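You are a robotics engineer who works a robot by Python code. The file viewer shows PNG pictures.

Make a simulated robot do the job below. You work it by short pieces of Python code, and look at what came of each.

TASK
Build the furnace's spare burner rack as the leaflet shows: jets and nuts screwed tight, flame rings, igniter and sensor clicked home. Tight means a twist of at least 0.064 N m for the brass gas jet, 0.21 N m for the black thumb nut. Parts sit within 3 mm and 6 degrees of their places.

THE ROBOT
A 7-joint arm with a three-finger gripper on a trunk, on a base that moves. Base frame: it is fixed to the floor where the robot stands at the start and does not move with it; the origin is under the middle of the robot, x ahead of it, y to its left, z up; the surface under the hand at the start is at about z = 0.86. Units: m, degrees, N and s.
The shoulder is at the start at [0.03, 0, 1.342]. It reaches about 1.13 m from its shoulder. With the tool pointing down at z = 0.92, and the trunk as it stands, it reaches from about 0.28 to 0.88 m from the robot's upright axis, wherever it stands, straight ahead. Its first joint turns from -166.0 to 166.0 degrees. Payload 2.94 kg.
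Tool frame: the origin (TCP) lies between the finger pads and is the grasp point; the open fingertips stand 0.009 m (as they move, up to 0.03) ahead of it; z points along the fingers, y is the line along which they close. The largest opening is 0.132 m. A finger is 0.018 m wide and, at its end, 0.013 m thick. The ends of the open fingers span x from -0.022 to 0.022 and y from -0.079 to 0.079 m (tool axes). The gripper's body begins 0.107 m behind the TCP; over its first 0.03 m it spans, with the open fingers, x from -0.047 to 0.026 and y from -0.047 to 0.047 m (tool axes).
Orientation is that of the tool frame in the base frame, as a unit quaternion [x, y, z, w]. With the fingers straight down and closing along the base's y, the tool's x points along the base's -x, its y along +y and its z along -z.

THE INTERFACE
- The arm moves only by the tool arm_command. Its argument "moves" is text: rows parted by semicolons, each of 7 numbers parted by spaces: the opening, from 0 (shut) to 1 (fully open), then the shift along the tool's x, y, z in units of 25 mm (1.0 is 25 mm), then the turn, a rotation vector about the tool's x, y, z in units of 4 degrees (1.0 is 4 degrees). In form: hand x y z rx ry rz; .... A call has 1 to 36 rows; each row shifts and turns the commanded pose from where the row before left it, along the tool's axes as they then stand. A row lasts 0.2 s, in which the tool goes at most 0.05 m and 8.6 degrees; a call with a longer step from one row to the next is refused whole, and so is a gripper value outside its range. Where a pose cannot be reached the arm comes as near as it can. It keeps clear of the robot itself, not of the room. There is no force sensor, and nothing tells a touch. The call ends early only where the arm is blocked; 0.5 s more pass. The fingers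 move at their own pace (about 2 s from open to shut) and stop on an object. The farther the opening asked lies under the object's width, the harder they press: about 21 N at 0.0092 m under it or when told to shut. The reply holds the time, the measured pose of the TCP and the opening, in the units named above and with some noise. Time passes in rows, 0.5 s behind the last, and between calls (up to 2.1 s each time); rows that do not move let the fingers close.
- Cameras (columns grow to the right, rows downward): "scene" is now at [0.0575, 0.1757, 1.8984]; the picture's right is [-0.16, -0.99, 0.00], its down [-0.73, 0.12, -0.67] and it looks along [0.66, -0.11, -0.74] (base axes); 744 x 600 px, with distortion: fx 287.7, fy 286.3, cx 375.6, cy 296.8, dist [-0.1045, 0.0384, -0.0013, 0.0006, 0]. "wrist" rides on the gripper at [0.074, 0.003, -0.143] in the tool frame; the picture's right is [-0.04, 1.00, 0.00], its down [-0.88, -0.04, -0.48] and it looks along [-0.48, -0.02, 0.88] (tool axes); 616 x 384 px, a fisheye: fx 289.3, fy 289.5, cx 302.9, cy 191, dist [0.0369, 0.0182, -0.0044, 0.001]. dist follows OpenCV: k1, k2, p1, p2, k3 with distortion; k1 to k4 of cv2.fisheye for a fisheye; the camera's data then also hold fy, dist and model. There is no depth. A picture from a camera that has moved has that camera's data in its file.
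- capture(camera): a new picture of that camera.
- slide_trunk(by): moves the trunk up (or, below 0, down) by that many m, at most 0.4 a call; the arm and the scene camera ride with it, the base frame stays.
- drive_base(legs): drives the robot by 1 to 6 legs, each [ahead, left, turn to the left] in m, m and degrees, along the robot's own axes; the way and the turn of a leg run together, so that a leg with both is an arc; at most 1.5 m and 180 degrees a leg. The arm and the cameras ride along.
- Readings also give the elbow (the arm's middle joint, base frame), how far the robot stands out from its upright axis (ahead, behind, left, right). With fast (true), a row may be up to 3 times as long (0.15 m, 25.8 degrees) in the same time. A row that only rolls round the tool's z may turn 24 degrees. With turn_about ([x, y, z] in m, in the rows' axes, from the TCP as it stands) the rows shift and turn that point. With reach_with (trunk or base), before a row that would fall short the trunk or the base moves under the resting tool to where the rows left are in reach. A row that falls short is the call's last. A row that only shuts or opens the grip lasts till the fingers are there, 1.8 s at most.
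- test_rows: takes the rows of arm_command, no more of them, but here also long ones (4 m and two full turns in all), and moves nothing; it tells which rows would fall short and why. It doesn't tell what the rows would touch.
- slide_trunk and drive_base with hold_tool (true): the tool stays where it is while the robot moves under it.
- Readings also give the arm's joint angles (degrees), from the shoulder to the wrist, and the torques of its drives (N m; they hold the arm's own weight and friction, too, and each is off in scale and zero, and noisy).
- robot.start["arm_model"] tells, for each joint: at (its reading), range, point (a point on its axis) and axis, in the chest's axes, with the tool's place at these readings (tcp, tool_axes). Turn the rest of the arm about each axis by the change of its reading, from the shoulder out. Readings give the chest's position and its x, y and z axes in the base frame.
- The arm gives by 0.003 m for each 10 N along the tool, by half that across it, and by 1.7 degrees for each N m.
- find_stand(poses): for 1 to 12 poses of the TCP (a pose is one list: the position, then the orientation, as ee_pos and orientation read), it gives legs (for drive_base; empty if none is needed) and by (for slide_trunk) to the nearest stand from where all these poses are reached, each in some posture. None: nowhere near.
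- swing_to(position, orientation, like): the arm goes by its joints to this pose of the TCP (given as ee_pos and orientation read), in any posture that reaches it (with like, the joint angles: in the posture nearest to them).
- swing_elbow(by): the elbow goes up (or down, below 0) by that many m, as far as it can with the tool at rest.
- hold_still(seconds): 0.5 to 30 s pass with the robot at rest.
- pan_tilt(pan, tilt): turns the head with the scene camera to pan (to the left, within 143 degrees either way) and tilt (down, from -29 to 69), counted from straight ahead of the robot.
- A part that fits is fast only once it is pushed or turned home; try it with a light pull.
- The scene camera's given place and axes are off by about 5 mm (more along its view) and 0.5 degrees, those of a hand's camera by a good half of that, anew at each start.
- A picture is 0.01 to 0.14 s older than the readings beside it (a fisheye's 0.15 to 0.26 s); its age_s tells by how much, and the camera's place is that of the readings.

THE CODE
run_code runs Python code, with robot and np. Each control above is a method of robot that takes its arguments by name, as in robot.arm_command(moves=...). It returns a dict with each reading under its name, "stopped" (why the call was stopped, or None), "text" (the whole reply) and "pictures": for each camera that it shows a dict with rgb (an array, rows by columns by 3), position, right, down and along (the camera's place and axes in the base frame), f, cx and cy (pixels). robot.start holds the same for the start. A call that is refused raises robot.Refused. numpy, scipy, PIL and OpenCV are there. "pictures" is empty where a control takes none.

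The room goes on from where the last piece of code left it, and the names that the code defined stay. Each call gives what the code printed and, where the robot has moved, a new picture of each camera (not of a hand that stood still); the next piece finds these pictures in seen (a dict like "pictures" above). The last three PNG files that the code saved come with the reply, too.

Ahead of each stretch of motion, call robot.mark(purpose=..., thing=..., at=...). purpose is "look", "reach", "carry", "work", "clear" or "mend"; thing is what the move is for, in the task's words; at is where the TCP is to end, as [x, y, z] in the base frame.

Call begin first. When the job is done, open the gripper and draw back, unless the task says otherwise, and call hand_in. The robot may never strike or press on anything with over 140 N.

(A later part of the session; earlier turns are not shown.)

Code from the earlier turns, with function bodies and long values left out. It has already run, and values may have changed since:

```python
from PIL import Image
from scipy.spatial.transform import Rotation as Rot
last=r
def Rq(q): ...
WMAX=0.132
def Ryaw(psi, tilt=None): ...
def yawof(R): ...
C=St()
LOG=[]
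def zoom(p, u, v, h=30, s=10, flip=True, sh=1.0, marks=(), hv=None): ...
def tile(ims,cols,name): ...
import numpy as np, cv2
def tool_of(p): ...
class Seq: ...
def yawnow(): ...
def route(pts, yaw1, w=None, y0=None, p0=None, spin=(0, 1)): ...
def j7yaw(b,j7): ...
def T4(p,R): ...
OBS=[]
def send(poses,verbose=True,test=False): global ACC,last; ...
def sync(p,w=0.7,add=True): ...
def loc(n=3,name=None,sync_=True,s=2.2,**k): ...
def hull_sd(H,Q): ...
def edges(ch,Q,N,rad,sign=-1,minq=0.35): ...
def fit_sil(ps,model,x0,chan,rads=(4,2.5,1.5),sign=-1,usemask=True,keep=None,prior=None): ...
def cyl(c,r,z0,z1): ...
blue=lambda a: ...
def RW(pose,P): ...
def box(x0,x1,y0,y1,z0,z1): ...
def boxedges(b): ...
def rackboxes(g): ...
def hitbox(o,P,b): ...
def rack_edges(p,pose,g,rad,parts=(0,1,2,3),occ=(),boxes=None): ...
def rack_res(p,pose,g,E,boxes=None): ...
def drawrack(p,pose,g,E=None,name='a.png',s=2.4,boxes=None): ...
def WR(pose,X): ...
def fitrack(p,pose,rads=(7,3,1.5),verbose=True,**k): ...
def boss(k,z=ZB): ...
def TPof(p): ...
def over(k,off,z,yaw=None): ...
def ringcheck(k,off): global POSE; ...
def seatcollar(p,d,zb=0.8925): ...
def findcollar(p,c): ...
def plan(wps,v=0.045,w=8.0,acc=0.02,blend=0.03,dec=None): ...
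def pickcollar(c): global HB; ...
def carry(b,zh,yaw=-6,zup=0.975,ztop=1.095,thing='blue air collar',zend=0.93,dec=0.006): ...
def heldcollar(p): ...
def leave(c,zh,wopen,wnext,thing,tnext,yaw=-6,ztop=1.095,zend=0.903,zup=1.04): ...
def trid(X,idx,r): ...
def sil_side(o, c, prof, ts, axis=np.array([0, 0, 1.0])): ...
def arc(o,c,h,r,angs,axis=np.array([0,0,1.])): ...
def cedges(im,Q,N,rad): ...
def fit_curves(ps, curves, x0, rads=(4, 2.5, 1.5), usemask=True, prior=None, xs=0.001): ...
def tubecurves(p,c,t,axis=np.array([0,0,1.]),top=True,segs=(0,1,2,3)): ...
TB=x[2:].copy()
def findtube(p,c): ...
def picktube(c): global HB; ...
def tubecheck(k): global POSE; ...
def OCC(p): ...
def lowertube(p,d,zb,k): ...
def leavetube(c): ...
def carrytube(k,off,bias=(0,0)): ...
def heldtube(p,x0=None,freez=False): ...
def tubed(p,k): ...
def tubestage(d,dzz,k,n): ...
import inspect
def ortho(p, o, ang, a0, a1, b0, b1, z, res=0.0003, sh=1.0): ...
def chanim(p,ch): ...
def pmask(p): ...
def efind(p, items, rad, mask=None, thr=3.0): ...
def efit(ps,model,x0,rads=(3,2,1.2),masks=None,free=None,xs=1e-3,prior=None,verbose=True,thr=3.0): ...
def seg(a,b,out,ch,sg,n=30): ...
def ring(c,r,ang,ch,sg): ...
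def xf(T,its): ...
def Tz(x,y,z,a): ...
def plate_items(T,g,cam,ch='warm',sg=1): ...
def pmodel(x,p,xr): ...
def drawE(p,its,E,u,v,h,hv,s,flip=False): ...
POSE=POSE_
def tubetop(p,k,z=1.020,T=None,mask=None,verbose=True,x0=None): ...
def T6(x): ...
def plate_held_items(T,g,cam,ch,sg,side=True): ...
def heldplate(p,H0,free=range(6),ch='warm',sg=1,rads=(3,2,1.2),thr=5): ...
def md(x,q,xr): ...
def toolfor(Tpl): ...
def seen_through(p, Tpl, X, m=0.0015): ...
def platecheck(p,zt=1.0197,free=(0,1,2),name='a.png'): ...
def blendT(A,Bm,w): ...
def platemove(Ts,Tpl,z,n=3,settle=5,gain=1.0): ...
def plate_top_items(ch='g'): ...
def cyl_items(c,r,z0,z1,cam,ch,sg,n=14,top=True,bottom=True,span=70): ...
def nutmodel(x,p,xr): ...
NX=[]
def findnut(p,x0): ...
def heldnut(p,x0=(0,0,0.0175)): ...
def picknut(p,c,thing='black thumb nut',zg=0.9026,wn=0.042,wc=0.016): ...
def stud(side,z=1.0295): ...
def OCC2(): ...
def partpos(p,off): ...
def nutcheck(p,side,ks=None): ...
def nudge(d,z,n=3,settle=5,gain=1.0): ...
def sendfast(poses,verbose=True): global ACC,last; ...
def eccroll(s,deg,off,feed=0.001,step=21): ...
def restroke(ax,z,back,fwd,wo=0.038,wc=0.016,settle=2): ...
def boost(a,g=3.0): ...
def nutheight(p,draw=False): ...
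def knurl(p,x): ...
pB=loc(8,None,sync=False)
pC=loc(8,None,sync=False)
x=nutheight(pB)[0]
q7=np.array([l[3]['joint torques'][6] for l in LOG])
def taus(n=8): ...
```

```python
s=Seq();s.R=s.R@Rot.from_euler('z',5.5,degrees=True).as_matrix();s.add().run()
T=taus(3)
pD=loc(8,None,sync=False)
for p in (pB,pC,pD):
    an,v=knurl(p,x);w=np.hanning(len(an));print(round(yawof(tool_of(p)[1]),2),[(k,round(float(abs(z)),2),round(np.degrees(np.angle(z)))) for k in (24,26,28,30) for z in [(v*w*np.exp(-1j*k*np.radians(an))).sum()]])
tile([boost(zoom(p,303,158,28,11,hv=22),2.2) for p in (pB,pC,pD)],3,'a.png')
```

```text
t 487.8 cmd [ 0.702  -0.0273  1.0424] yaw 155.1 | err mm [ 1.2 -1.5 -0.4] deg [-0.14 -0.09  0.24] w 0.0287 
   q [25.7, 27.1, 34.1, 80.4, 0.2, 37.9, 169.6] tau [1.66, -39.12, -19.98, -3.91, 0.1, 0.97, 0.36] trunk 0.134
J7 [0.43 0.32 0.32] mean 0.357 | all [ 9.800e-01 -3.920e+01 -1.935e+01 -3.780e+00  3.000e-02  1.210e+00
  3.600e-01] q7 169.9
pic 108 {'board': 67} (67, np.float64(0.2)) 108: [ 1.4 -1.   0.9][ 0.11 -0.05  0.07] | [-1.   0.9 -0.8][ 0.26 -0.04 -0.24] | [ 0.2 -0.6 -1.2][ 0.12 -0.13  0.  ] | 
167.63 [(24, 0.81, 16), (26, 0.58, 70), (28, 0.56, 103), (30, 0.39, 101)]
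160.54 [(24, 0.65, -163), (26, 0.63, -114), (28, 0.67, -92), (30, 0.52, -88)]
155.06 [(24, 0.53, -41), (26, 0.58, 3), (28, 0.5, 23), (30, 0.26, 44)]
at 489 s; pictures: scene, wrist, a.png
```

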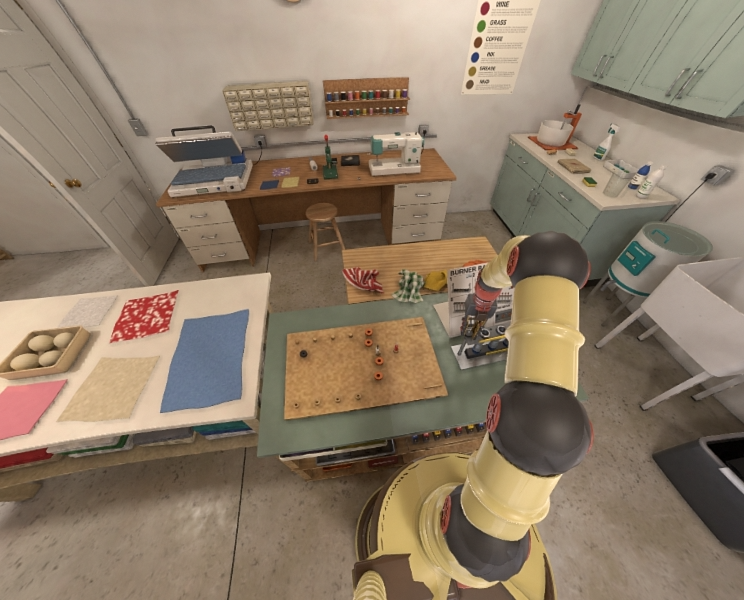

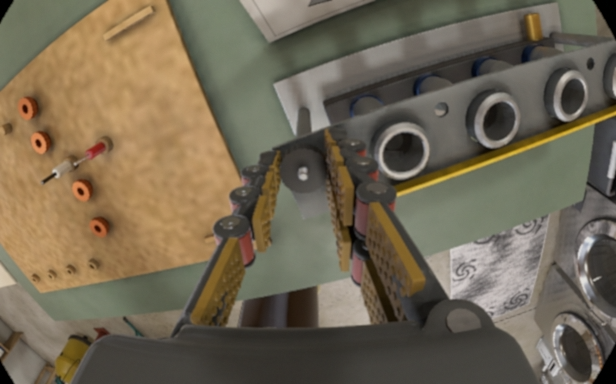

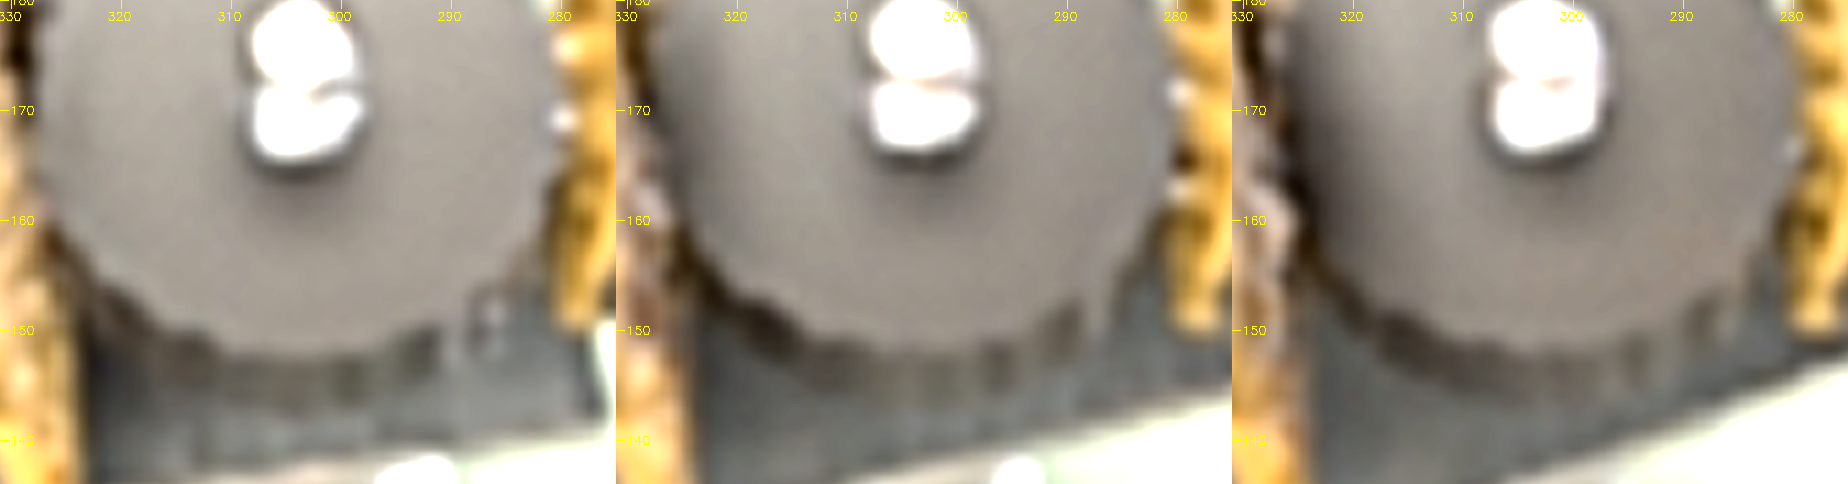

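```python
for i,(P_,R_,g_,r) in enumerate(LOG):
    if (i<48 and P_[2]<0.94 and P_[1]<0) or i>=122:
        e=Rot.from_matrix(Rq(r['orientation'])@R_.T).as_rotvec(degrees=True)
        print(i,r['time'],P_.round(4),'yaw %.1f'%yawof(R_),'q7',r['joint angles'][6],'ez %.2f'%e[2],'w',r['width'],'tau7',r['joint torques'][6],'tau',r['joint torques'][:6])
print(robot.start['text'][:3000])
```

```text
9 25.8 [ 0.6828 -0.0937  0.9365] yaw 124.0 q7 -164.4 ez 0.05 w 0.0139 tau7 0.23 tau [1.68, -39.68, -19.07, -5.32, -0.2, -0.58]
10 27.4 [ 0.6828 -0.0937  0.9365] yaw 34.0 q7 -74.8 ez -0.03 w 0.0139 tau7 0.23 tau [3.63, -38.68, -17.3, -2.69, -0.65, 0.5]
11 30.4 [ 0.6828 -0.0937  0.9365] yaw -86.0 q7 46.0 ez -0.35 w 0.0139 tau7 0.26 tau [-3.51, -39.88, -16.78, -1.88, 0.76, 1.06]
12 32.9 [ 0.6828 -0.0937  0.9365] yaw 154.0 q7 166.1 ez -0.35 w 0.0139 tau7 -0.01 tau [-2.54, -40.51, -18.02, -4.33, 0.63, -0.01]
13 34.0 [ 0.6828 -0.0937  0.9395] yaw 154.0 q7 166.1 ez -0.35 w 0.0139 tau7 0.21 tau [-2.47, -46.16, -19.87, -4.34, 0.7, 0.31]
14 39.3 [ 0.6828 -0.0937  0.9365] yaw 94.0 q7 -134.4 ez -0.27 w 0.0139 tau7 0.16 tau [0.27, -42.32, -19.5, -4.09, 0.03, 0.32]
15 40.6 [ 0.6828 -0.0937  0.9365] yaw 34.0 q7 -74.9 ez -0.28 w 0.0139 tau7 0.09 tau [0.83, -41.55, -18.23, -3.48, 0.18, 1.0]
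16 41.9 [ 0.6828 -0.0937  0.9365] yaw -16.0 q7 -24.7 ez -0.21 w 0.0139 tau7 0.03 tau [2.75, -41.14, -17.33, -2.45, -0.28, 1.3]
17 43.1 [ 0.6828 -0.0937  0.9365] yaw -66.0 q7 25.9 ez -0.17 w 0.0139 tau7 0.2 tau [-1.15, -43.66, -18.44, -3.01, 0.34, 1.2]
18 44.4 [ 0.6828 -0.0937  0.9365] yaw -116.0 q7 76.5 ez -0.24 w 0.0139 tau7 0.22 tau [-2.9, -42.48, -18.95, -3.71, 0.85, 0.88]
19 45.5 [ 0.6828 -0.0937  0.9365] yaw -161.0 q7 120.7 ez 0.00 w 0.0139 tau7 0.15 tau [0.13, -42.79, -19.41, -4.16, 0.19, 0.4]
20 46.6 [ 0.6828 -0.0937  0.9365] yaw 154.0 q7 165.8 ez -0.02 w 0.0139 tau7 0.08 tau [0.36, -41.45, -19.18, -4.64, 0.24, 0.25]
21 52.1 [ 0.6828 -0.0937  0.936 ] yaw 94.0 q7 -134.7 ez 0.13 w 0.0139 tau7 0.24 tau [2.47, -41.73, -18.91, -3.76, -0.35, 0.62]
22 53.5 [ 0.6828 -0.0937  0.936 ] yaw 44.0 q7 -84.6 ez -0.46 w 0.0139 tau7 0.12 tau [1.24, -41.54, -18.26, -4.16, -0.05, 0.84]
23 54.7 [ 0.6828 -0.0937  0.936 ] yaw -6.0 q7 -35.2 ez 0.04 w 0.0139 tau7 0.19 tau [2.83, -41.73, -18.23, -3.4, -0.33, 0.82]
24 56.0 [ 0.6828 -0.0937  0.936 ] yaw -56.0 q7 15.1 ez -0.21 w 0.0139 tau7 0.16 tau [0.79, -41.09, -18.14, -3.19, 0.14, 1.0]
25 57.3 [ 0.6828 -0.0937  0.936 ] yaw -106.0 q7 65.7 ez -0.26 w 0.0139 tau7 0.1 tau [-1.84, -43.56, -19.56, -3.16, 0.35, 0.86]
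26 58.7 [ 0.6828 -0.0937  0.936 ] yaw -156.0 q7 116.3 ez -0.46 w 0.0139 tau7 0.13 tau [-1.46, -44.62, -20.01, -4.24, 0.5, 0.59]
27 60.0 [ 0.6828 -0.0937  0.936 ] yaw 154.0 q7 165.5 ez -0.13 w 0.0139 tau7 0.18 tau [0.14, -44.83, -20.77, -4.28, 0.33, 0.35]
28 65.8 [ 0.6828 -0.0937  0.935 ] yaw 94.0 q7 -134.7 ez -0.27 w 0.0139 tau7 0.15 tau [-0.23, -42.37, -19.3, -3.49, 0.23, 0.14]
29 67.3 [ 0.6828 -0.0937  0.935 ] yaw 44.0 q7 -84.5 ez -0.06 w 0.0139 tau7 0.2 tau [-0.14, -42.44, -18.67, -3.89, 0.2, 0.36]
30 68.6 [ 0.6828 -0.0937  0.935 ] yaw -6.0 q7 -34.4 ez -0.07 w 0.0139 tau7 0.13 tau [-0.06, -44.67, -20.81, -4.62, 0.35, 0.3]
31 70.0 [ 0.6828 -0.0937  0.935 ] yaw -56.0 q7 15.9 ez -0.21 w 0.0139 tau7 0.23 tau [-2.62, -44.85, -19.9, -4.35, 0.51, 0.47]
32 71.3 [ 0.6828 -0.0937  0.935 ] yaw -106.0 q7 65.3 ez -0.26 w 0.0139 tau7 0.28 tau [1.09, -43.28, -18.34, -3.38, 0.15, 0.62]
33 72.5 [ 0.6828 -0.0937  0.935 ] yaw -156.0 q7 114.6 ez 0.13 w 0.0139 tau7 0.09 tau [1.66, -43.27, -19.18, -4.56, 0.05, 0.0]
34 73.8 [ 0.6828 -0.0937  0.935 ] yaw 154.0 q7 165.4 ez -0.49 w 0.0139 tau7 0.15 tau [3.84, -43.17, -18.54, -3.6, -0.44, 0.23]
35 75.8 [ 0.6828 -0.0937  0.935 ] yaw 148.0 q7 171.8 ez -0.52 w 0.0139 tau7 0.19 tau [3.8, -41.62, -17.93, -3.37, -0.58, 0.17]
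36 76.9 [ 0.6828 -0.0937  0.9295] yaw 148.0 q7 172.3 ez -0.63 w 0.0139 tau7 0.24 tau [1.78, -31.77, -14.53, -2.99, -0.19, -0.67]
37 78.0 [ 0.6828 -0.0937  0.935 ] yaw 148.0 q7 171.8 ez -0.05 w 0.0276 tau7 0.1 tau [0.05, -42.02, -18.9, -3.5, 0.04, 0.27]
41 94.8 [ 0.6764 -0.164   0.9365] yaw 122.8 q7 -167.9 ez -0.22 w 0.0139 tau7 0.21 tau [1.83, -44.4, -20.49, -5.07, -0.2, -0.01]
42 98.8 [ 0.6764 -0.164   0.9359] yaw 147.8 q7 166.9 ez -0.36 w 0.0139 tau7 0.14 tau [1.45, -44.31, -18.37, -3.86, -0.25, 0.67]
43 107.5 [ 0.6761 -0.1633  0.9356] yaw 147.8 q7 167.0 ez -0.36 w 0.0139 tau7 0.12 tau [1.29, -47.74, -20.37, -4.06, -0.14, 1.16]
44 115.0 [ 0.6761 -0.1633  0.9349] yaw 147.8 q7 167.2 ez -0.47 w 0.0139 tau7 0.11 tau [1.56, -45.83, -19.57, -4.8, -0.08, 1.05]
45 122.9 [ 0.6761 -0.1633  0.9342] yaw 157.8 q7 156.6 ez -0.10 w 0.0139 tau7 0.22 tau [2.14, -44.5, -18.22, -4.07, -0.09, 0.9]
122 438.5 [ 0.703  -0.0283  1.0465] yaw 128.6 q7 -163.4 ez 0.01 w 0.0289 tau7 0.21 tau [1.33, -38.15, -18.51, -4.41, 0.06, 0.75]
123 439.4 [ 0.703  -0.0283  1.0445] yaw 128.6 q7 -163.5 ez 0.01 w 0.0289 tau7 0.17 tau [1.99, -34.98, -17.35, -3.45, -0.11, 0.59]
124 443.5 [ 0.7034 -0.0276  1.0439] yaw 158.6 q7 167.0 ez -0.23 w 0.0289 tau7 0.19 tau [-1.66, -35.8, -17.61, -2.97, 0.4, 0.88]
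125 452.6 [ 0.702  -0.0273  1.0438] yaw 158.6 q7 166.7 ez -0.12 w 0.0292 tau7 0.16 tau [-0.53, -38.99, -21.25, -6.31, 0.17, -0.62]
126 452.9 [ 0.702  -0.0273  1.0438] yaw 158.6 q7 166.7 ez -0.12 w 0.0292 tau7 0.16 tau [-0.02, -39.21, -21.13, -6.31, 0.35, -0.74]
127 461.5 [ 0.702  -0.0273  1.0432] yaw 158.6 q7 166.8 ez -0.23 w 0.0287 tau7 0.18 tau [3.05, -38.66, -18.73, -4.08, -0.26, 0.8]
128 461.8 [ 0.702  -0.0273  1.0432] yaw 158.6 q7 167.0 ez -0.34 w 0.0287 tau7 0.25 tau [2.85, -37.87, -18.73, -4.39, -0.72, 0.58]
129 469.2 [ 0.702  -0.0273  1.043 ] yaw -141.4 q7 106.8 ez -0.02 w 0.0287 tau7 0.27 tau [0.79, -39.04, -19.45, -3.79, 0.14, 0.89]
130 471.1 [ 0.702  -0.0273  1.043 ] yaw 163.6 q7 161.8 ez -0.10 w 0.0287 tau7 0.12 tau [1.51, -40.69, -20.41, -4.69, 0.2, 0.93]
131 472.2 [ 0.702  -0.0273  1.043 ] yaw 157.6 q7 167.7 ez 0.08 w 0.0287 tau7 0.14 tau [0.65, -40.64, -19.21, -4.43, -0.07, 0.84]
132 479.5 [ 0.702  -0.0273  1.0424] yaw -32.4 q7 -2.0 ez -0.18 w 0.0287 tau7 0.12 tau [-0.57, -39.26, -18.66, -2.97, 0.36, 1.66]
133 482.0 [ 0.702  -0.0273  1.0424] yaw 167.6 q7 157.2 ez -0.18 w 0.0287 tau7 0.41 tau [3.13, -40.53, -19.8, -4.13, -0.36, 1.02]
134 483.1 [ 0.702  -0.0273  1.0424] yaw 160.6 q7 164.4 ez 0.11 w 0.0287 tau7 0.36 tau [1.59, -40.46, -19.76, -4.03, 0.15, 1.38]
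135 487.8 [ 0.702  -0.0273  1.0424] yaw 155.1 q7 169.6 ez 0.24 w 0.0287 tau7 0.36 tau [1.66, -39.12, -19.98, -3.91, 0.1, 0.97]
time: 0.0
ee_pos: [0.4914, -0.215, 1.1641]
orientation: [0.0, 1.0, -0.001, -0.001]
width: 0.1317
joint angles: [25.3, 6.7, 31.6, 99.6, 0.1, 41.9, -25.4]
joint torques: [0.95, -28.45, -18.3, -5.19, 0.03, 0.41, 0.15]
elbow: [0.2094, -0.0846, 1.7142]
trunk travel left (down, up): [-0.406, 0.134]
robot x, y, heading: [-0.0025, 0.0017, -0.1]
stands out: [0.557, 0.27, 0.272, 0.305]
chest position: [0.0054, -0.0006, 1.3417]
chest axes: [[1.0, 0.0, -0.0039], [0.0, 1.0, 0.0006], [0.0039, -0.0006, 1.0]]
head pan, tilt: [-9.3, 47.9]
at 489 s; pictures: none, as the robot has not moved
```

```python
s=Seq().grip(0.035);s.p=s.p+np.array([-0.0003,0.0003,0.0003]);s.add().roll(-42).grip(0.0).add(2).run()
pE=loc(8,None,sync=False)
s=Seq()
for a in (8,14,14):
    s.R=s.R@Rot.from_euler('z',a,degrees=True).as_matrix();s.add()
s.run()
T=taus(3)
pF=loc(8,None,sync=False)
for p in (pB,pC,pD,pE,pF):
    x_=nutheight(p)[0];x_[1]=0.0004;an,v=knurl(p,x_);w=np.hanning(len(an));y=yawof(tool_of(p)[1]);z=(v*w*np.exp(-1j*24*np.radians(an))).sum()
    print(round(y,2),(x_*1e3).round(2),round(float(abs(z)),2),round(np.degrees(np.angle(z))),'world phase deg %.1f'%(((np.degrees(np.angle(z))/24+y))%15))
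tile([boost(zoom(p,303,158,28,11,hv=22),2.2) for p in (pD,pE,pF)],3,'a.png')
```

```text
t 492.6 cmd [ 0.7017 -0.027   1.0427] yaw -162.9 | err mm [-1.8 -1.8  1.5] deg [ 0.24 -0.08 -0.14] w 0.0293 
   q [25.8, 27.0, 34.1, 80.4, 0.3, 38.3, 127.9] tau [-1.08, -38.59, -18.81, -4.29, 0.11, 0.54, 0.13] trunk 0.134
pic 109 {'board': 29, 'leaf': 35} (64, np.float64(0.15)) 109: [ 1.8 -0.6  0.1][-0.   -0.01  0.01] | [ 1.4  1.5 -0.9][ 0.02  0.16 -0.09] | [-0.4 -0.2  0.6][ 0.27  0.08 -0.23] | 
t 493.6 cmd [ 0.7017 -0.027   1.0427] yaw 161.1 | err mm [ 0.4 -0.6  0.4] deg [0.06 0.34 0.31] w 0.0286 
   q [25.6, 27.3, 33.9, 80.2, -0.1, 38.6, 163.8] tau [0.21, -37.19, -18.29, -3.73, 0.13, 0.32, 0.38] trunk 0.134
J7 [0.22 0.19 0.24] mean 0.217 | all [ 9.100e-01 -3.589e+01 -1.761e+01 -3.650e+00  3.000e-02  4.600e-01
  2.200e-01] q7 164.0
pic 110 {'board': 62} (62, np.float64(0.17)) 110: [ 0.8 -0.7  0.1][-0.02  0.01  0.11] | [-0.3  0.4  0.4][ 0.   -0.17 -0.13] | [ 0.2 -0.2  0.8][0.06 0.17 0.17] | 
167.63 [-0.94  0.4 ] 0.8 20 world phase deg 3.5
160.54 [-1.34  0.4 ] 0.7 -170 world phase deg 3.5
155.06 [-1.43  0.4 ] 0.55 -52 world phase deg 2.9
-163.18 [0.58 0.4 ] 0.94 -2 world phase deg 1.8
161.23 [-0.07  0.4 ] 0.79 106 world phase deg 0.6
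at 495 s; pictures: scene, wrist, a.png
```

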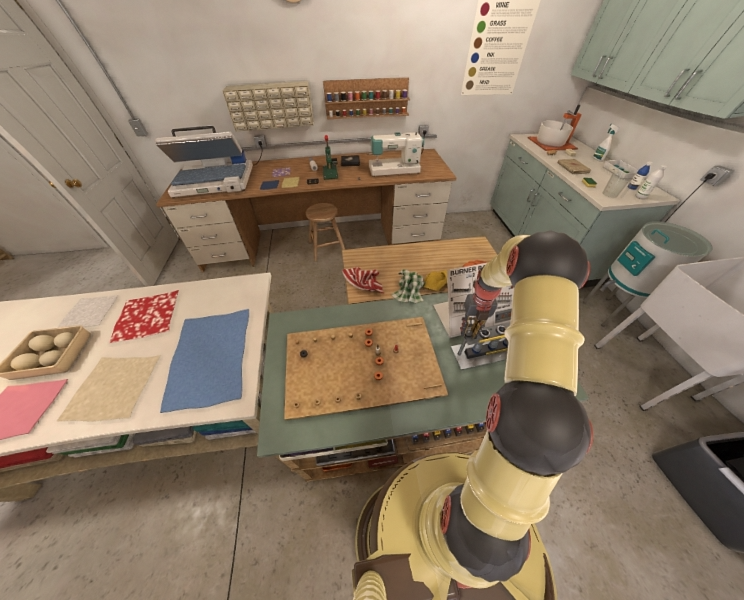

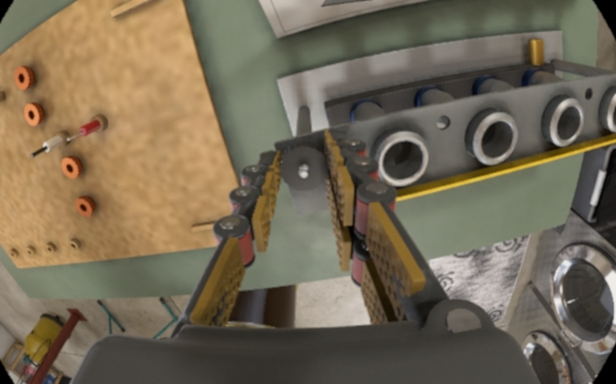

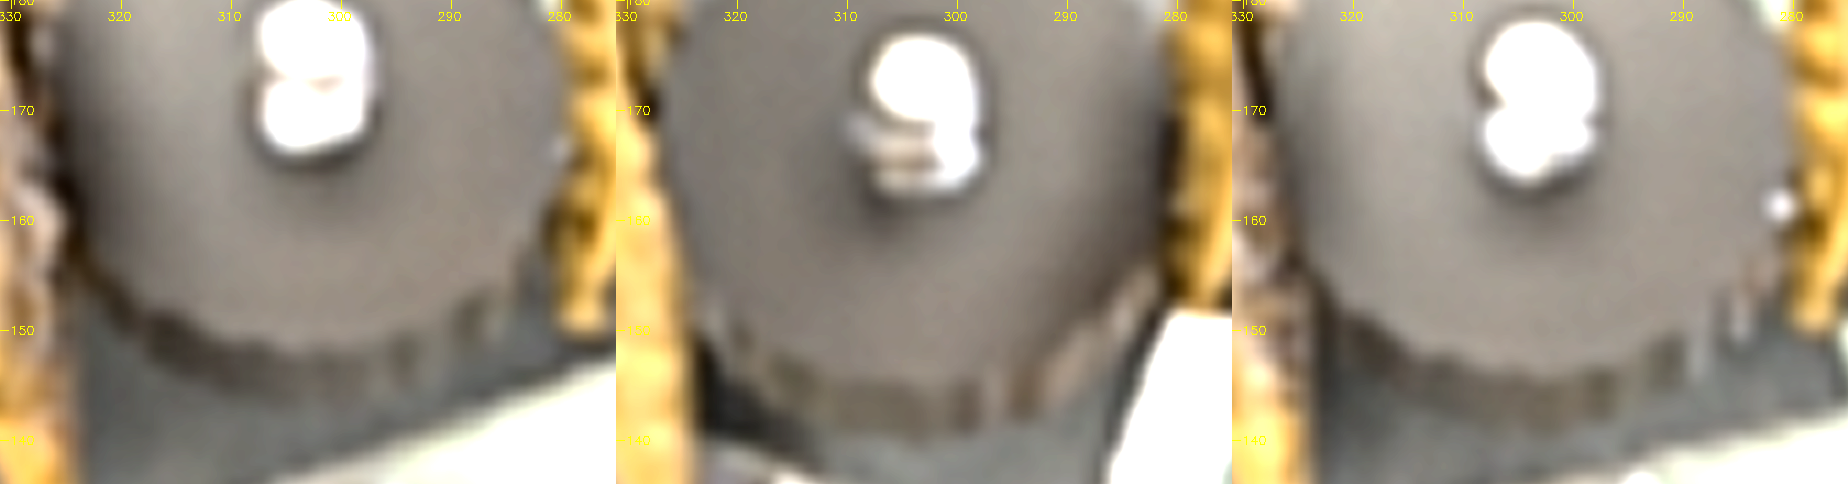

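```python
print(TB if 'TB' in globals() else None)
sync(pF,0.0,add=False)
c=NX[1][:2];b=C.p.copy();y0=yawnow()
robot.mark(purpose='clear',thing='black thumb nut',at=[b[0],b[1],1.075])
s=Seq().grip(0.040)
robot.mark(purpose='reach',thing='black thumb nut',at=[c[0],c[1],0.9026])
wp=[((b[0],b[1],1.068),y0,0.040)]+route([(b[0]+0.012,b[1]+0.05,1.085),(0.80,0.30,1.05),(c[0]-0.01,c[1]-0.03,0.975),(c[0],c[1],0.928)],301,w=0.048,y0=y0,p0=[b[0],b[1],1.068],spin=(0.02,0.97))
s.path(wp,w=8.3,acc=0.012,dec=0.007,blend=0.04);print(len(s.ps),send(s.ps,test=True))
s.run(settle=5)
pq=loc(4,None,sync=False);sync(pq,0.0,add=False)
x=findnut(pq,NX[1])
```

```text
[0.01535903 0.01570725 0.04092873 0.01150765 0.09001497 0.01878469
 0.11419058 0.01322673]
  tool [ 0.7018 -0.0272  1.0435] resid mm [ 0.2 -0.2  0.8] deg [0.06 0.17 0.17]
48 would fall short: row 12, 13, 14, 15, 16, 17, 18, 19, 20, 21, 22, 23, 24, 25, 26, 27, 28, 29, 30, 31, 32, 33, 34, 35, 36 (row 12: joint 7 at its end (1 is at the shoulder); short by 0.018 m and 8.0 degrees; another posture of the arm reaches the last pose; with reach_with the robot looks for a place from which the rows are in reach)
t 499.1 cmd [0.8949 0.5739 0.928 ] yaw -59.0 | err mm [-163.6 -489.2  150.5] deg [ 9.0000e-02  4.6000e-01 -1.3802e+02] w 0.048 
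   q [15.0, 20.8, 34.5, 85.7, 0.6, 39.0, 172.5] tau [1.32, -36.59, -18.71, -5.15, 0.1, 0.26, 0.1] trunk 0.134
pic 111 {'board': 71} (71, np.float64(0.18)) 111: [ 0.7 -0.5  0.4][ 0.12 -0.07  0.11] | [-0.2  1.2 -1.5][ 0.19 -0.11 -0.05] | [-163.8 -488.   149. ][   0.32    0.64 -138.07] | 
  tool [0.7311 0.0859 1.077 ] resid mm [-163.8 -488.   149. ] deg [   0.32    0.64 -138.07]
  fit med 0.19 px n 35
nut [0.8945 0.5734] [-0.44 -0.54] tool minus nut [-163.37 -487.5 ]
at 499 s; pictures: scene, wrist
```

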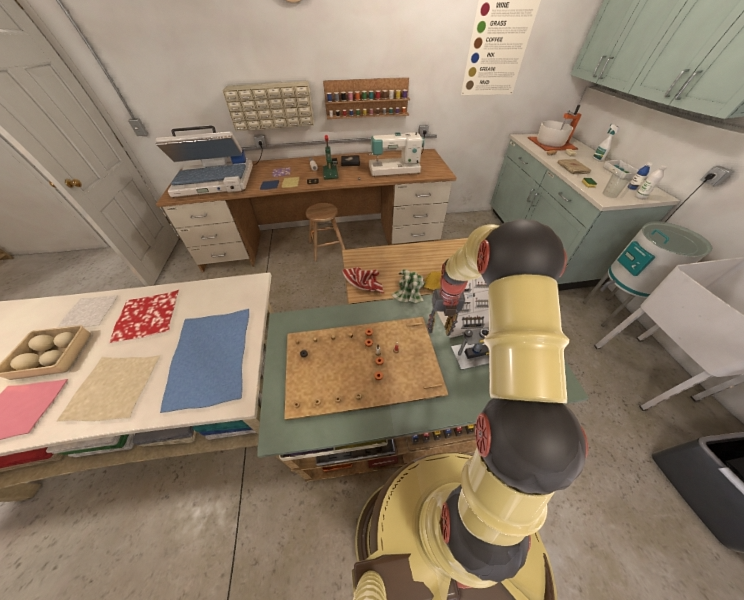

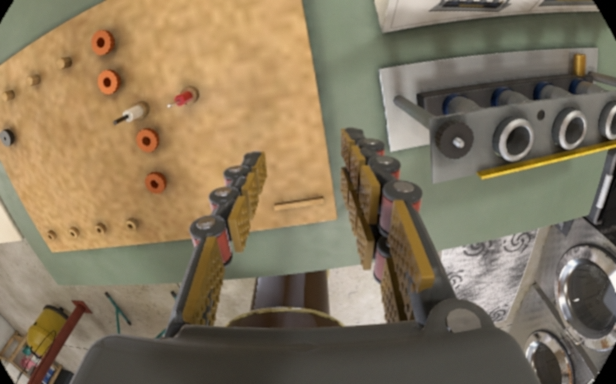

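```python
print(y0,yawnow());print(LOG[-2][3]['text']);print(LOG[-1][3]['text'])
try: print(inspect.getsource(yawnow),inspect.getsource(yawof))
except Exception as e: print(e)
print([round(yawof(Ryaw(a)),1) for a in (0,90,150,179,-179,-100,301)])
```

```text
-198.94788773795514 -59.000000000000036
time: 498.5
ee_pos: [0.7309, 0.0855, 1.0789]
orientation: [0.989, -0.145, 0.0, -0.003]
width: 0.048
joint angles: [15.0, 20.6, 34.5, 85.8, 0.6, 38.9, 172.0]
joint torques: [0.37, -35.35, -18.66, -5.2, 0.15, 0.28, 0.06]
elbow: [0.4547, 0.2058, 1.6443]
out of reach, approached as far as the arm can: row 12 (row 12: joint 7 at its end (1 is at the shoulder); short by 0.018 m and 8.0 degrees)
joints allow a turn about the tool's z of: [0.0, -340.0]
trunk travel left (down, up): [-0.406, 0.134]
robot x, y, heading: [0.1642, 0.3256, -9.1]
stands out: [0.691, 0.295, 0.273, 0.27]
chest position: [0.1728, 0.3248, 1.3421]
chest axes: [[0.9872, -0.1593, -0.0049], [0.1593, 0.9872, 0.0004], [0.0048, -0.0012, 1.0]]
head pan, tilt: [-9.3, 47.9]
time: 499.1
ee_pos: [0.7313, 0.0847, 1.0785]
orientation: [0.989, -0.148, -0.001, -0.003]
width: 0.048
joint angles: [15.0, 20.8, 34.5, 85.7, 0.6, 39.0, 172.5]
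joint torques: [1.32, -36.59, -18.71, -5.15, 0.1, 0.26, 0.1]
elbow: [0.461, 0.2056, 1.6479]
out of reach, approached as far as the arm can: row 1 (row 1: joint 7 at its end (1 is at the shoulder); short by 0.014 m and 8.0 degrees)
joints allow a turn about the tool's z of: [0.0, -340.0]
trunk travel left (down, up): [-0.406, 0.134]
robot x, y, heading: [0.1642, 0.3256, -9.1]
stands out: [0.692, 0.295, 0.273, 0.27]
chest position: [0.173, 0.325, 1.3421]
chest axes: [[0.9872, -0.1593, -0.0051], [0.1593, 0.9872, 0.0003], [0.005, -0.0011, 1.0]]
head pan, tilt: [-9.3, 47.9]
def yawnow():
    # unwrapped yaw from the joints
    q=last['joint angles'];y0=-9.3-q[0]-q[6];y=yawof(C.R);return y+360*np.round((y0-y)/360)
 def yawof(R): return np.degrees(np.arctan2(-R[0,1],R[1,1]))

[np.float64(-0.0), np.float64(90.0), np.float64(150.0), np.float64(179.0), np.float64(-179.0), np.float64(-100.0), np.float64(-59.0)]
at 499 s; pictures: none, as the robot has not moved
```

```python
OBS_old=list(OBS);OBS.clear();T0=np.eye(4);ACC=T4(*tool_of(pq));C.p,C.R=ACC[:3,3].copy(),Rot.from_matrix(ACC[:3,:3]).as_matrix();ACC=T4(C.p,C.R);C.g=0.048/WMAX
OBS.append((ACC.copy(),T4(*tool_of(pq)),pq['i']))
def go(s,settle=5):
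    t=send(s.ps,test=True)
    if 'every row is in reach' not in t or len(s.ps)>36: raise RuntimeError('%d rows: %s'%(len(s.ps),t))
    r=s.run(settle=settle)
    if 'out of reach' in r['text']: print(r['text']);raise RuntimeError('short')
print(yawnow(),C.p)
robot.mark(purpose='reach',thing='black thumb nut',at=[c[0],c[1],0.9026])
wp=route([(0.80,0.30,1.05),(c[0]-0.01,c[1]-0.03,0.975),(c[0],c[1],0.928)],-65,w=0.048,spin=(0,0.97))
s=Seq().path(wp,w=8.3,acc=0.012,dec=0.007,blend=0.04);print(len(s.ps))
go(s)
pq=loc(4,None,sync=False);sync(pq,0.0,add=True)
x=findnut(pq,NX[1])
```

```text
-197.0763222986654 [0.73108501 0.08588139 1.07704862]
22
t 505.3 cmd [0.8949 0.5739 0.928 ] yaw -65.0 | err mm [ 0.6 -1.7 -4.5] deg [-0.19  0.12 -0.09] w 0.048 
   q [-28.8, 56.0, 25.1, 53.6, -0.1, 45.0, 84.9] tau [1.3, -48.85, -20.83, -5.38, -0.02, 0.18, 0.1] trunk 0.134
pic 112 {'board': 46} (46, np.float64(0.28)) 112: [ 0.1 -0.3  0.9][0.04 0.02 0.13] | [0.5 0.5 0.8][ 0.01  0.09 -0.05] | [ 1.1 -1.2 -3.7][-0.18  0.21 -0.14] | 
  tool [0.896  0.5727 0.9243] resid mm [ 0.1 -0.  -0.4] deg [ 0.1   0.06 -0.  ]
  fit med 0.24 px n 52
nut [0.8949 0.574 ] [-0.05  0.03] tool minus nut [ 1.12 -1.26]
at 505 s; pictures: scene, wrist
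```

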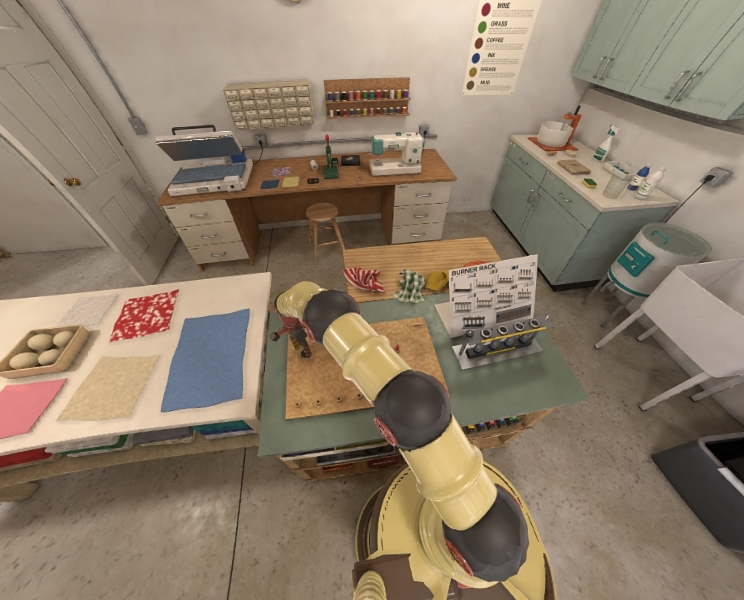

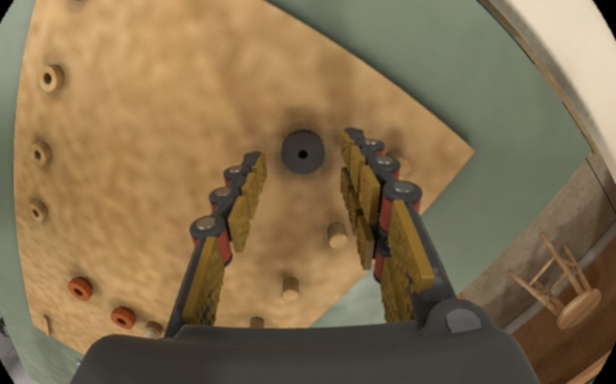

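```python
picknut(pq,x[:2],wc=0.0)
pq=loc(4,None,sync=False);sync(pq,0.0,add=True)
hn,a=heldnut(pq,(0,0,tool_of(pq)[0][2]-0.8846));tile([a],1,'a.png')
```

```text
tool [0.896  0.5727 0.9243] resid mm [ 0.1 -0.  -0.4] deg [ 0.1   0.06 -0.  ]
t 508.1 cmd [0.8949 0.574  0.9026] yaw -65.1 | err mm [-0.9 -1.4  1.3] deg [-0.03 -0.25  0.05] w 0.029 
   q [-28.9, 57.9, 25.4, 52.7, -0.1, 43.4, 84.9] tau [0.46, -48.93, -20.24, -5.59, 0.05, 0.15, 0.06] trunk 0.134
pic 113 {'board': 36} (36, np.float64(0.31)) 113: [1.4 0.1 1.2][-0.   -0.06  0.1 ] | [ 1.4  0.7 -0. ][ 0.02  0.13 -0.06] | [ 0.5 -0.6  1.3][-0.01 -0.13 -0.02] | 
  tool [0.8954 0.5733 0.9039] resid mm [ 0.3 -0.4  0.6] deg [-0.03 -0.07  0.  ]
  fit med 0.26 px n 44
held nut mm [ 0.98  0.31 19.25]
at 508 s; pictures: scene, wrist, a.png
```

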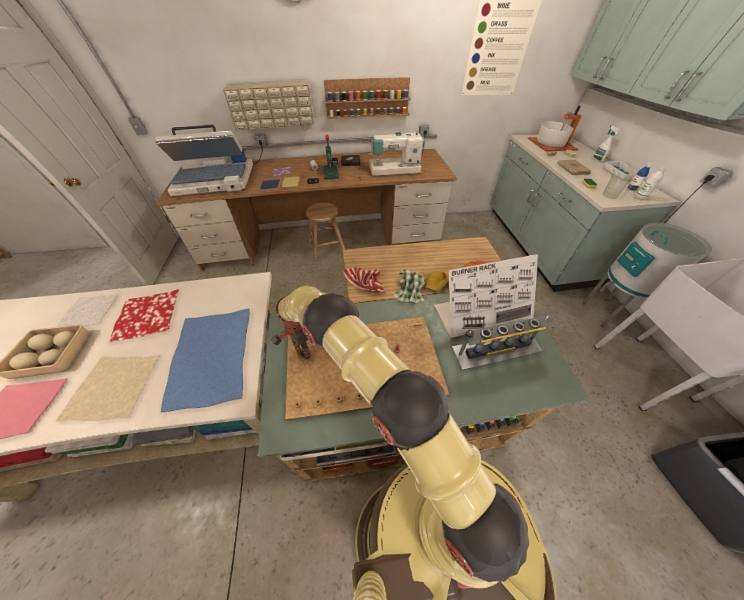

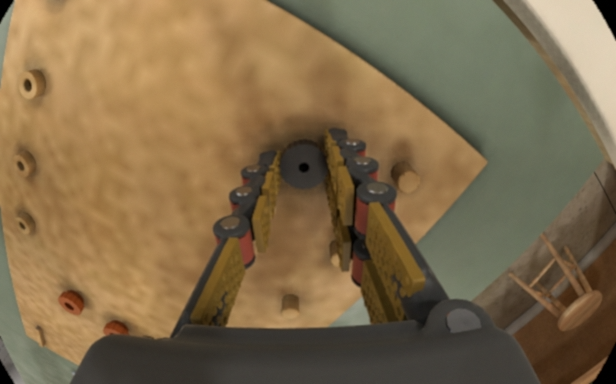

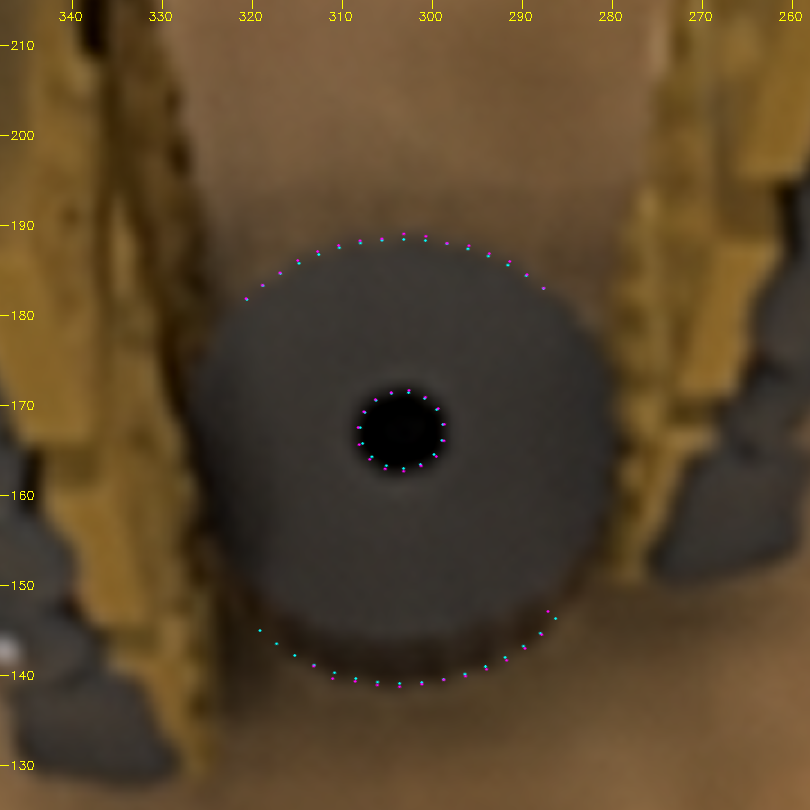

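```python
POSE=np.array([0.6714,-0.1925,-0.1072])
b=stud(-1);y1=j7yaw(b,-163);print(b,y1,yawnow())
t=b-Ryaw(y1)@np.array([hn[0],hn[1],0])
robot.mark(purpose='carry',thing='black thumb nut',at=[t[0],t[1],1.046])
wp=route([(C.p[0],C.p[1],0.95),(0.76,0.20,1.075),(0.70,-0.05,1.092),(t[0]+0.004,t[1]+0.04,1.088),(t[0],t[1],1.085),(t[0],t[1],1.071)],y1,spin=(0.04,0.95))
s=Seq().path(wp,w=8.3,acc=0.012,dec=0.004,blend=0.04);print(len(s.ps))
go(s,settle=6)
pq=loc(5,'a.png',sync=False);sync(pq,0.0,add=True)
x,a=heldnut(pq,hn);tile([a],1,'b.png')
```

```text
[ 0.66540949 -0.36032242  1.0295    ] 107.65315393004477 -65.15689010864119
31
t 516.5 cmd [ 0.6654 -0.3593  1.071 ] yaw 107.7 | err mm [ 0.6 -2.  -2.3] deg [ 0.35 -0.11  0.17] w 0.029 
   q [46.4, 62.5, 11.8, 38.7, 0.5, 66.8, -163.5] tau [1.37, -53.22, -22.86, -6.71, -0.03, 0.17, 0.21] trunk 0.134
pic 114 {'leaf': 70} (70, np.float64(0.1)) 114: [ 0.7 -1.3  0.7][0.06 0.03 0.14] | [1.8 1.4 0.3][-0.03 -0.11 -0.01] | [ 2.4 -0.6 -2. ][ 0.32 -0.22  0.16] | 
  tool [ 0.6678 -0.3599  1.069 ] resid mm [ 0.7 -0.1 -0.5] deg [ 0.23 -0.16  0.04]
  fit med 0.20 px n 15
held nut mm [ 0.6   0.06 19.25]
at 517 s; pictures: scene, wrist, a.png, b.png
```

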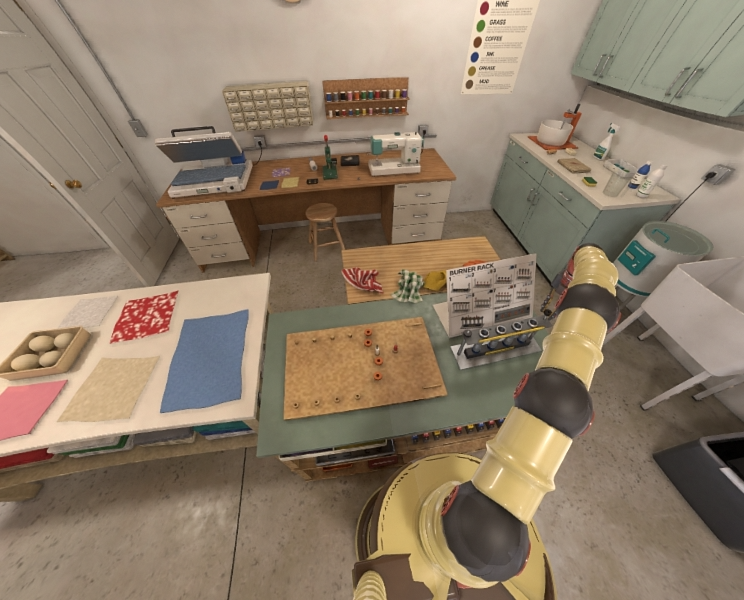

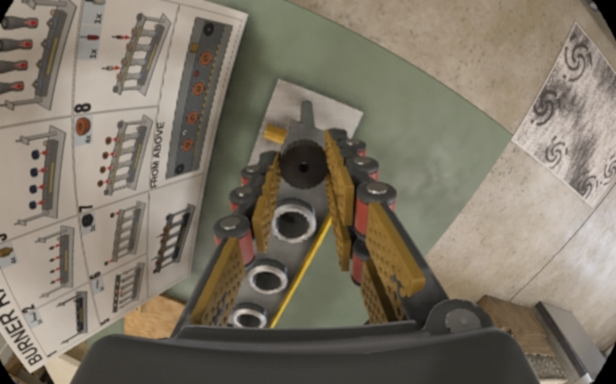

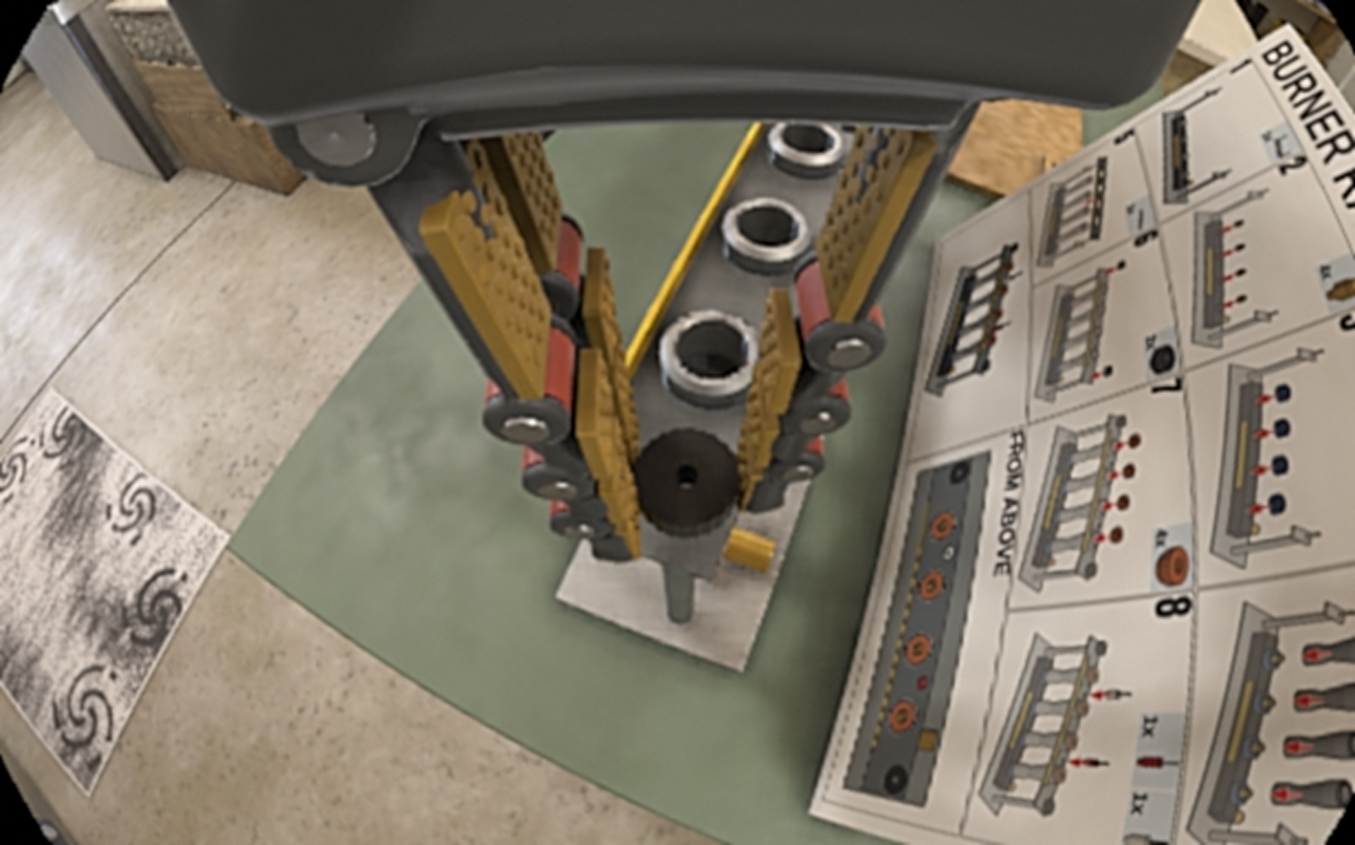

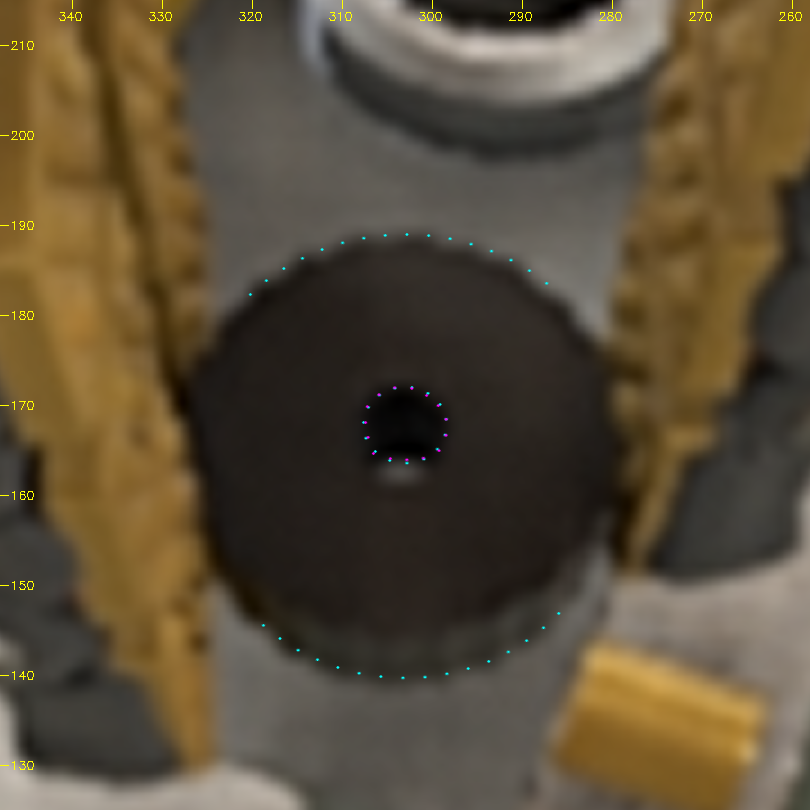

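```python
hn=np.array([0.00098,0.0003,0.01925])
P2,E=fitrack(pq,POSE,rads=(3,1.5),occ=OCC2()+[OCC(pq)[-1][:4]+(1.03,1.08)])
print('stud from base fit',(RW(P2,np.array([[0.012,-0.1675,1.0295]]))[0]-stud(-1))*1e3)
def nutcheck(p,side,ks=None,usemask=False):
    ks=ks or ((0,1) if side>0 else (3,2))
    d=[]
    for k in ks: d.append(tubetop(p,k,1.0194,mask=pmask(p) if usemask else None)[:2])
    e=0.5*(0.7*d[0]+0.3*d[1]);b=RW(POSE,np.array([[0.012+e[0],0.1675*side+e[1],1.0295]]))[0]
    n=partpos(p,[hn[0],hn[1],hn[2]+0.0146]);print('nut bottom',n.round(4),'minus stud tip mm',((n-b)*1e3).round(2));return b,n
b,n=nutcheck(pq,-1)
nb=C.p+C.R@np.array([hn[0],hn[1],hn[2]+0.0146]);print('belief',((nb-b)*1e3).round(2),Rot.from_matrix(C.R@Ryaw(yawof(C.R)).T).as_rotvec(degrees=True))
```

```text
rack [ 0.6716 -0.1928 -0.1067] deg -6.12 shift mm [ 0.2  -0.32] ddeg 0.03 med 0.08 68
stud from base fit [ 0.27608244 -0.32757997  0.        ]
tube 3 [-0.11  0.42 13.28] 36
tube 2 [-0.39  0.64 13.22] 36
nut bottom [ 0.668  -0.3607  1.0352] minus stud tip mm [ 2.62 -0.66  5.66]
belief [ 1.85 -0.74  6.14] [ 8.66979298e-02 -5.89687793e-02  4.65469107e-05]
at 517 s; pictures: none, as the robot has not moved
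```

```python
nudge(np.array([-0.0018,0.0004]),-0.0035,n=3,settle=4)
pq=loc(5,None,sync=False);b,n=nutcheck(pq,-1)
```

```text
t 518.0 cmd [ 0.6653 -0.3594  1.066 ] yaw 107.8 | err mm [ 1.7 -0.8 -0.6] deg [ 0.26 -0.05  0.05] w 0.029 
   q [46.6, 62.2, 12.2, 39.1, 0.5, 66.3, -163.7] tau [0.3, -52.08, -23.84, -7.69, 0.09, 0.37, 0.11] trunk 0.134
pic 115 {'leaf': 71} (71, np.float64(0.1)) 115: [-0.9 -1.8  0.8][-0.01  0.08  0.14] | [-1.8  0.   0.5][-0.02 -0.13  0.  ] | [-0.1 -0.7 -0.1][ 0.23 -0.19  0.05] | 
tube 3 [-0.24  0.51 13.29] 34
tube 2 [-0.49  0.66 13.2 ] 36
nut bottom [ 0.6654 -0.361   1.032 ] minus stud tip mm [ 0.07 -0.98  2.51]
at 518 s; pictures: scene, wrist
```

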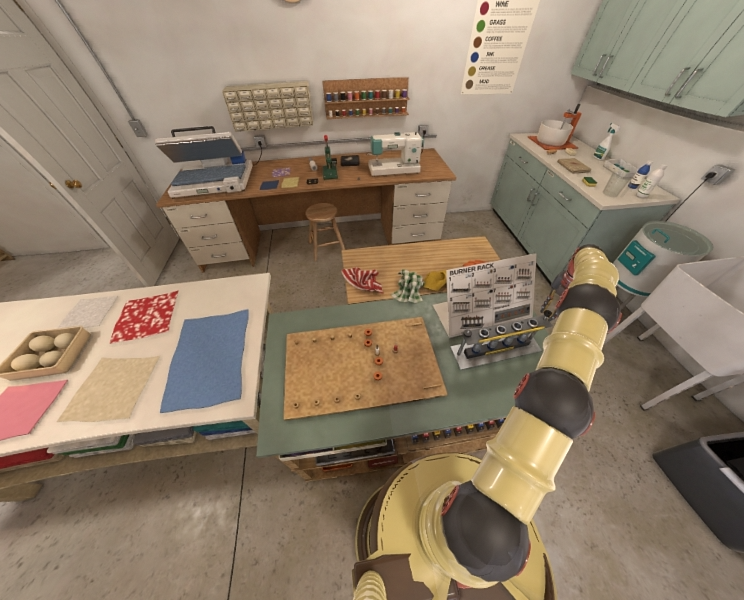

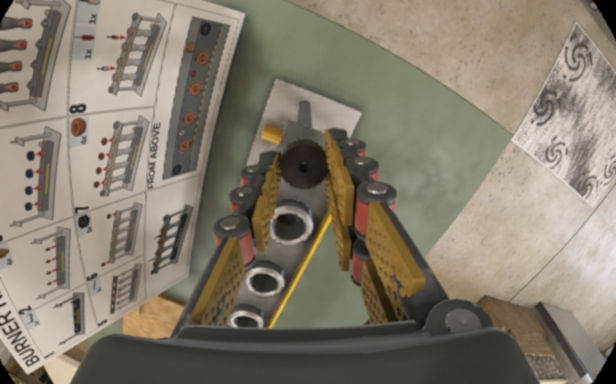

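```python
s=Seq();s.p=s.p+np.array([0,0.0003,0]);s.dz(-0.002,2).dz(-0.006,4).run()
ez=last['ee_pos'][2]-C.p[2]
if ez<0.002 and last['joint torques'][1]<-49.5:
    Seq().dz(-0.0105,6).dz(-0.0025,2).run(settle=2)
pq=loc(5,None,sync=False);b,n=nutcheck(pq,-1)
Image.fromarray(zoom(pq,303,170,45,9)).save('a.png')
```

```text
t 519.5 cmd [ 0.6653 -0.3591  1.058 ] yaw 107.8 | err mm [-0.3 -0.5  0. ] deg [0.17 0.02 0.05] w 0.029 
   q [46.5, 62.5, 12.4, 39.1, 0.3, 65.6, -163.5] tau [-0.99, -51.27, -21.4, -6.37, 0.46, 0.64, 0.18] trunk 0.134
t 521.6 cmd [ 0.6653 -0.3591  1.045 ] yaw 107.8 | err mm [-0.  -1.2  2. ] deg [ 0.17  0.02 -0.05] w 0.029 
   q [46.4, 63.7, 12.4, 38.4, 0.2, 65.1, -163.5] tau [-1.63, -49.48, -20.56, -6.17, 0.49, 0.37, 0.13] trunk 0.134
pic 116 {'leaf': 67} (67, np.float64(0.09)) 116: [-0.1 -1.   0.9][0.04 0.17 0.15] | [ 0.4 -0.1 -0.2][-0.09 -0.08  0.05] | [ 0.3 -1.2  1.8][ 0.07 -0.07  0.01] | 
tube 3 [ 0.07  0.44 13.19] 36
tube 2 [-0.28  0.84 13.23] 36
nut bottom [ 0.6658 -0.3613  1.0129] minus stud tip mm [  0.33  -1.26 -16.59]
at 522 s; pictures: scene, wrist, a.png
```

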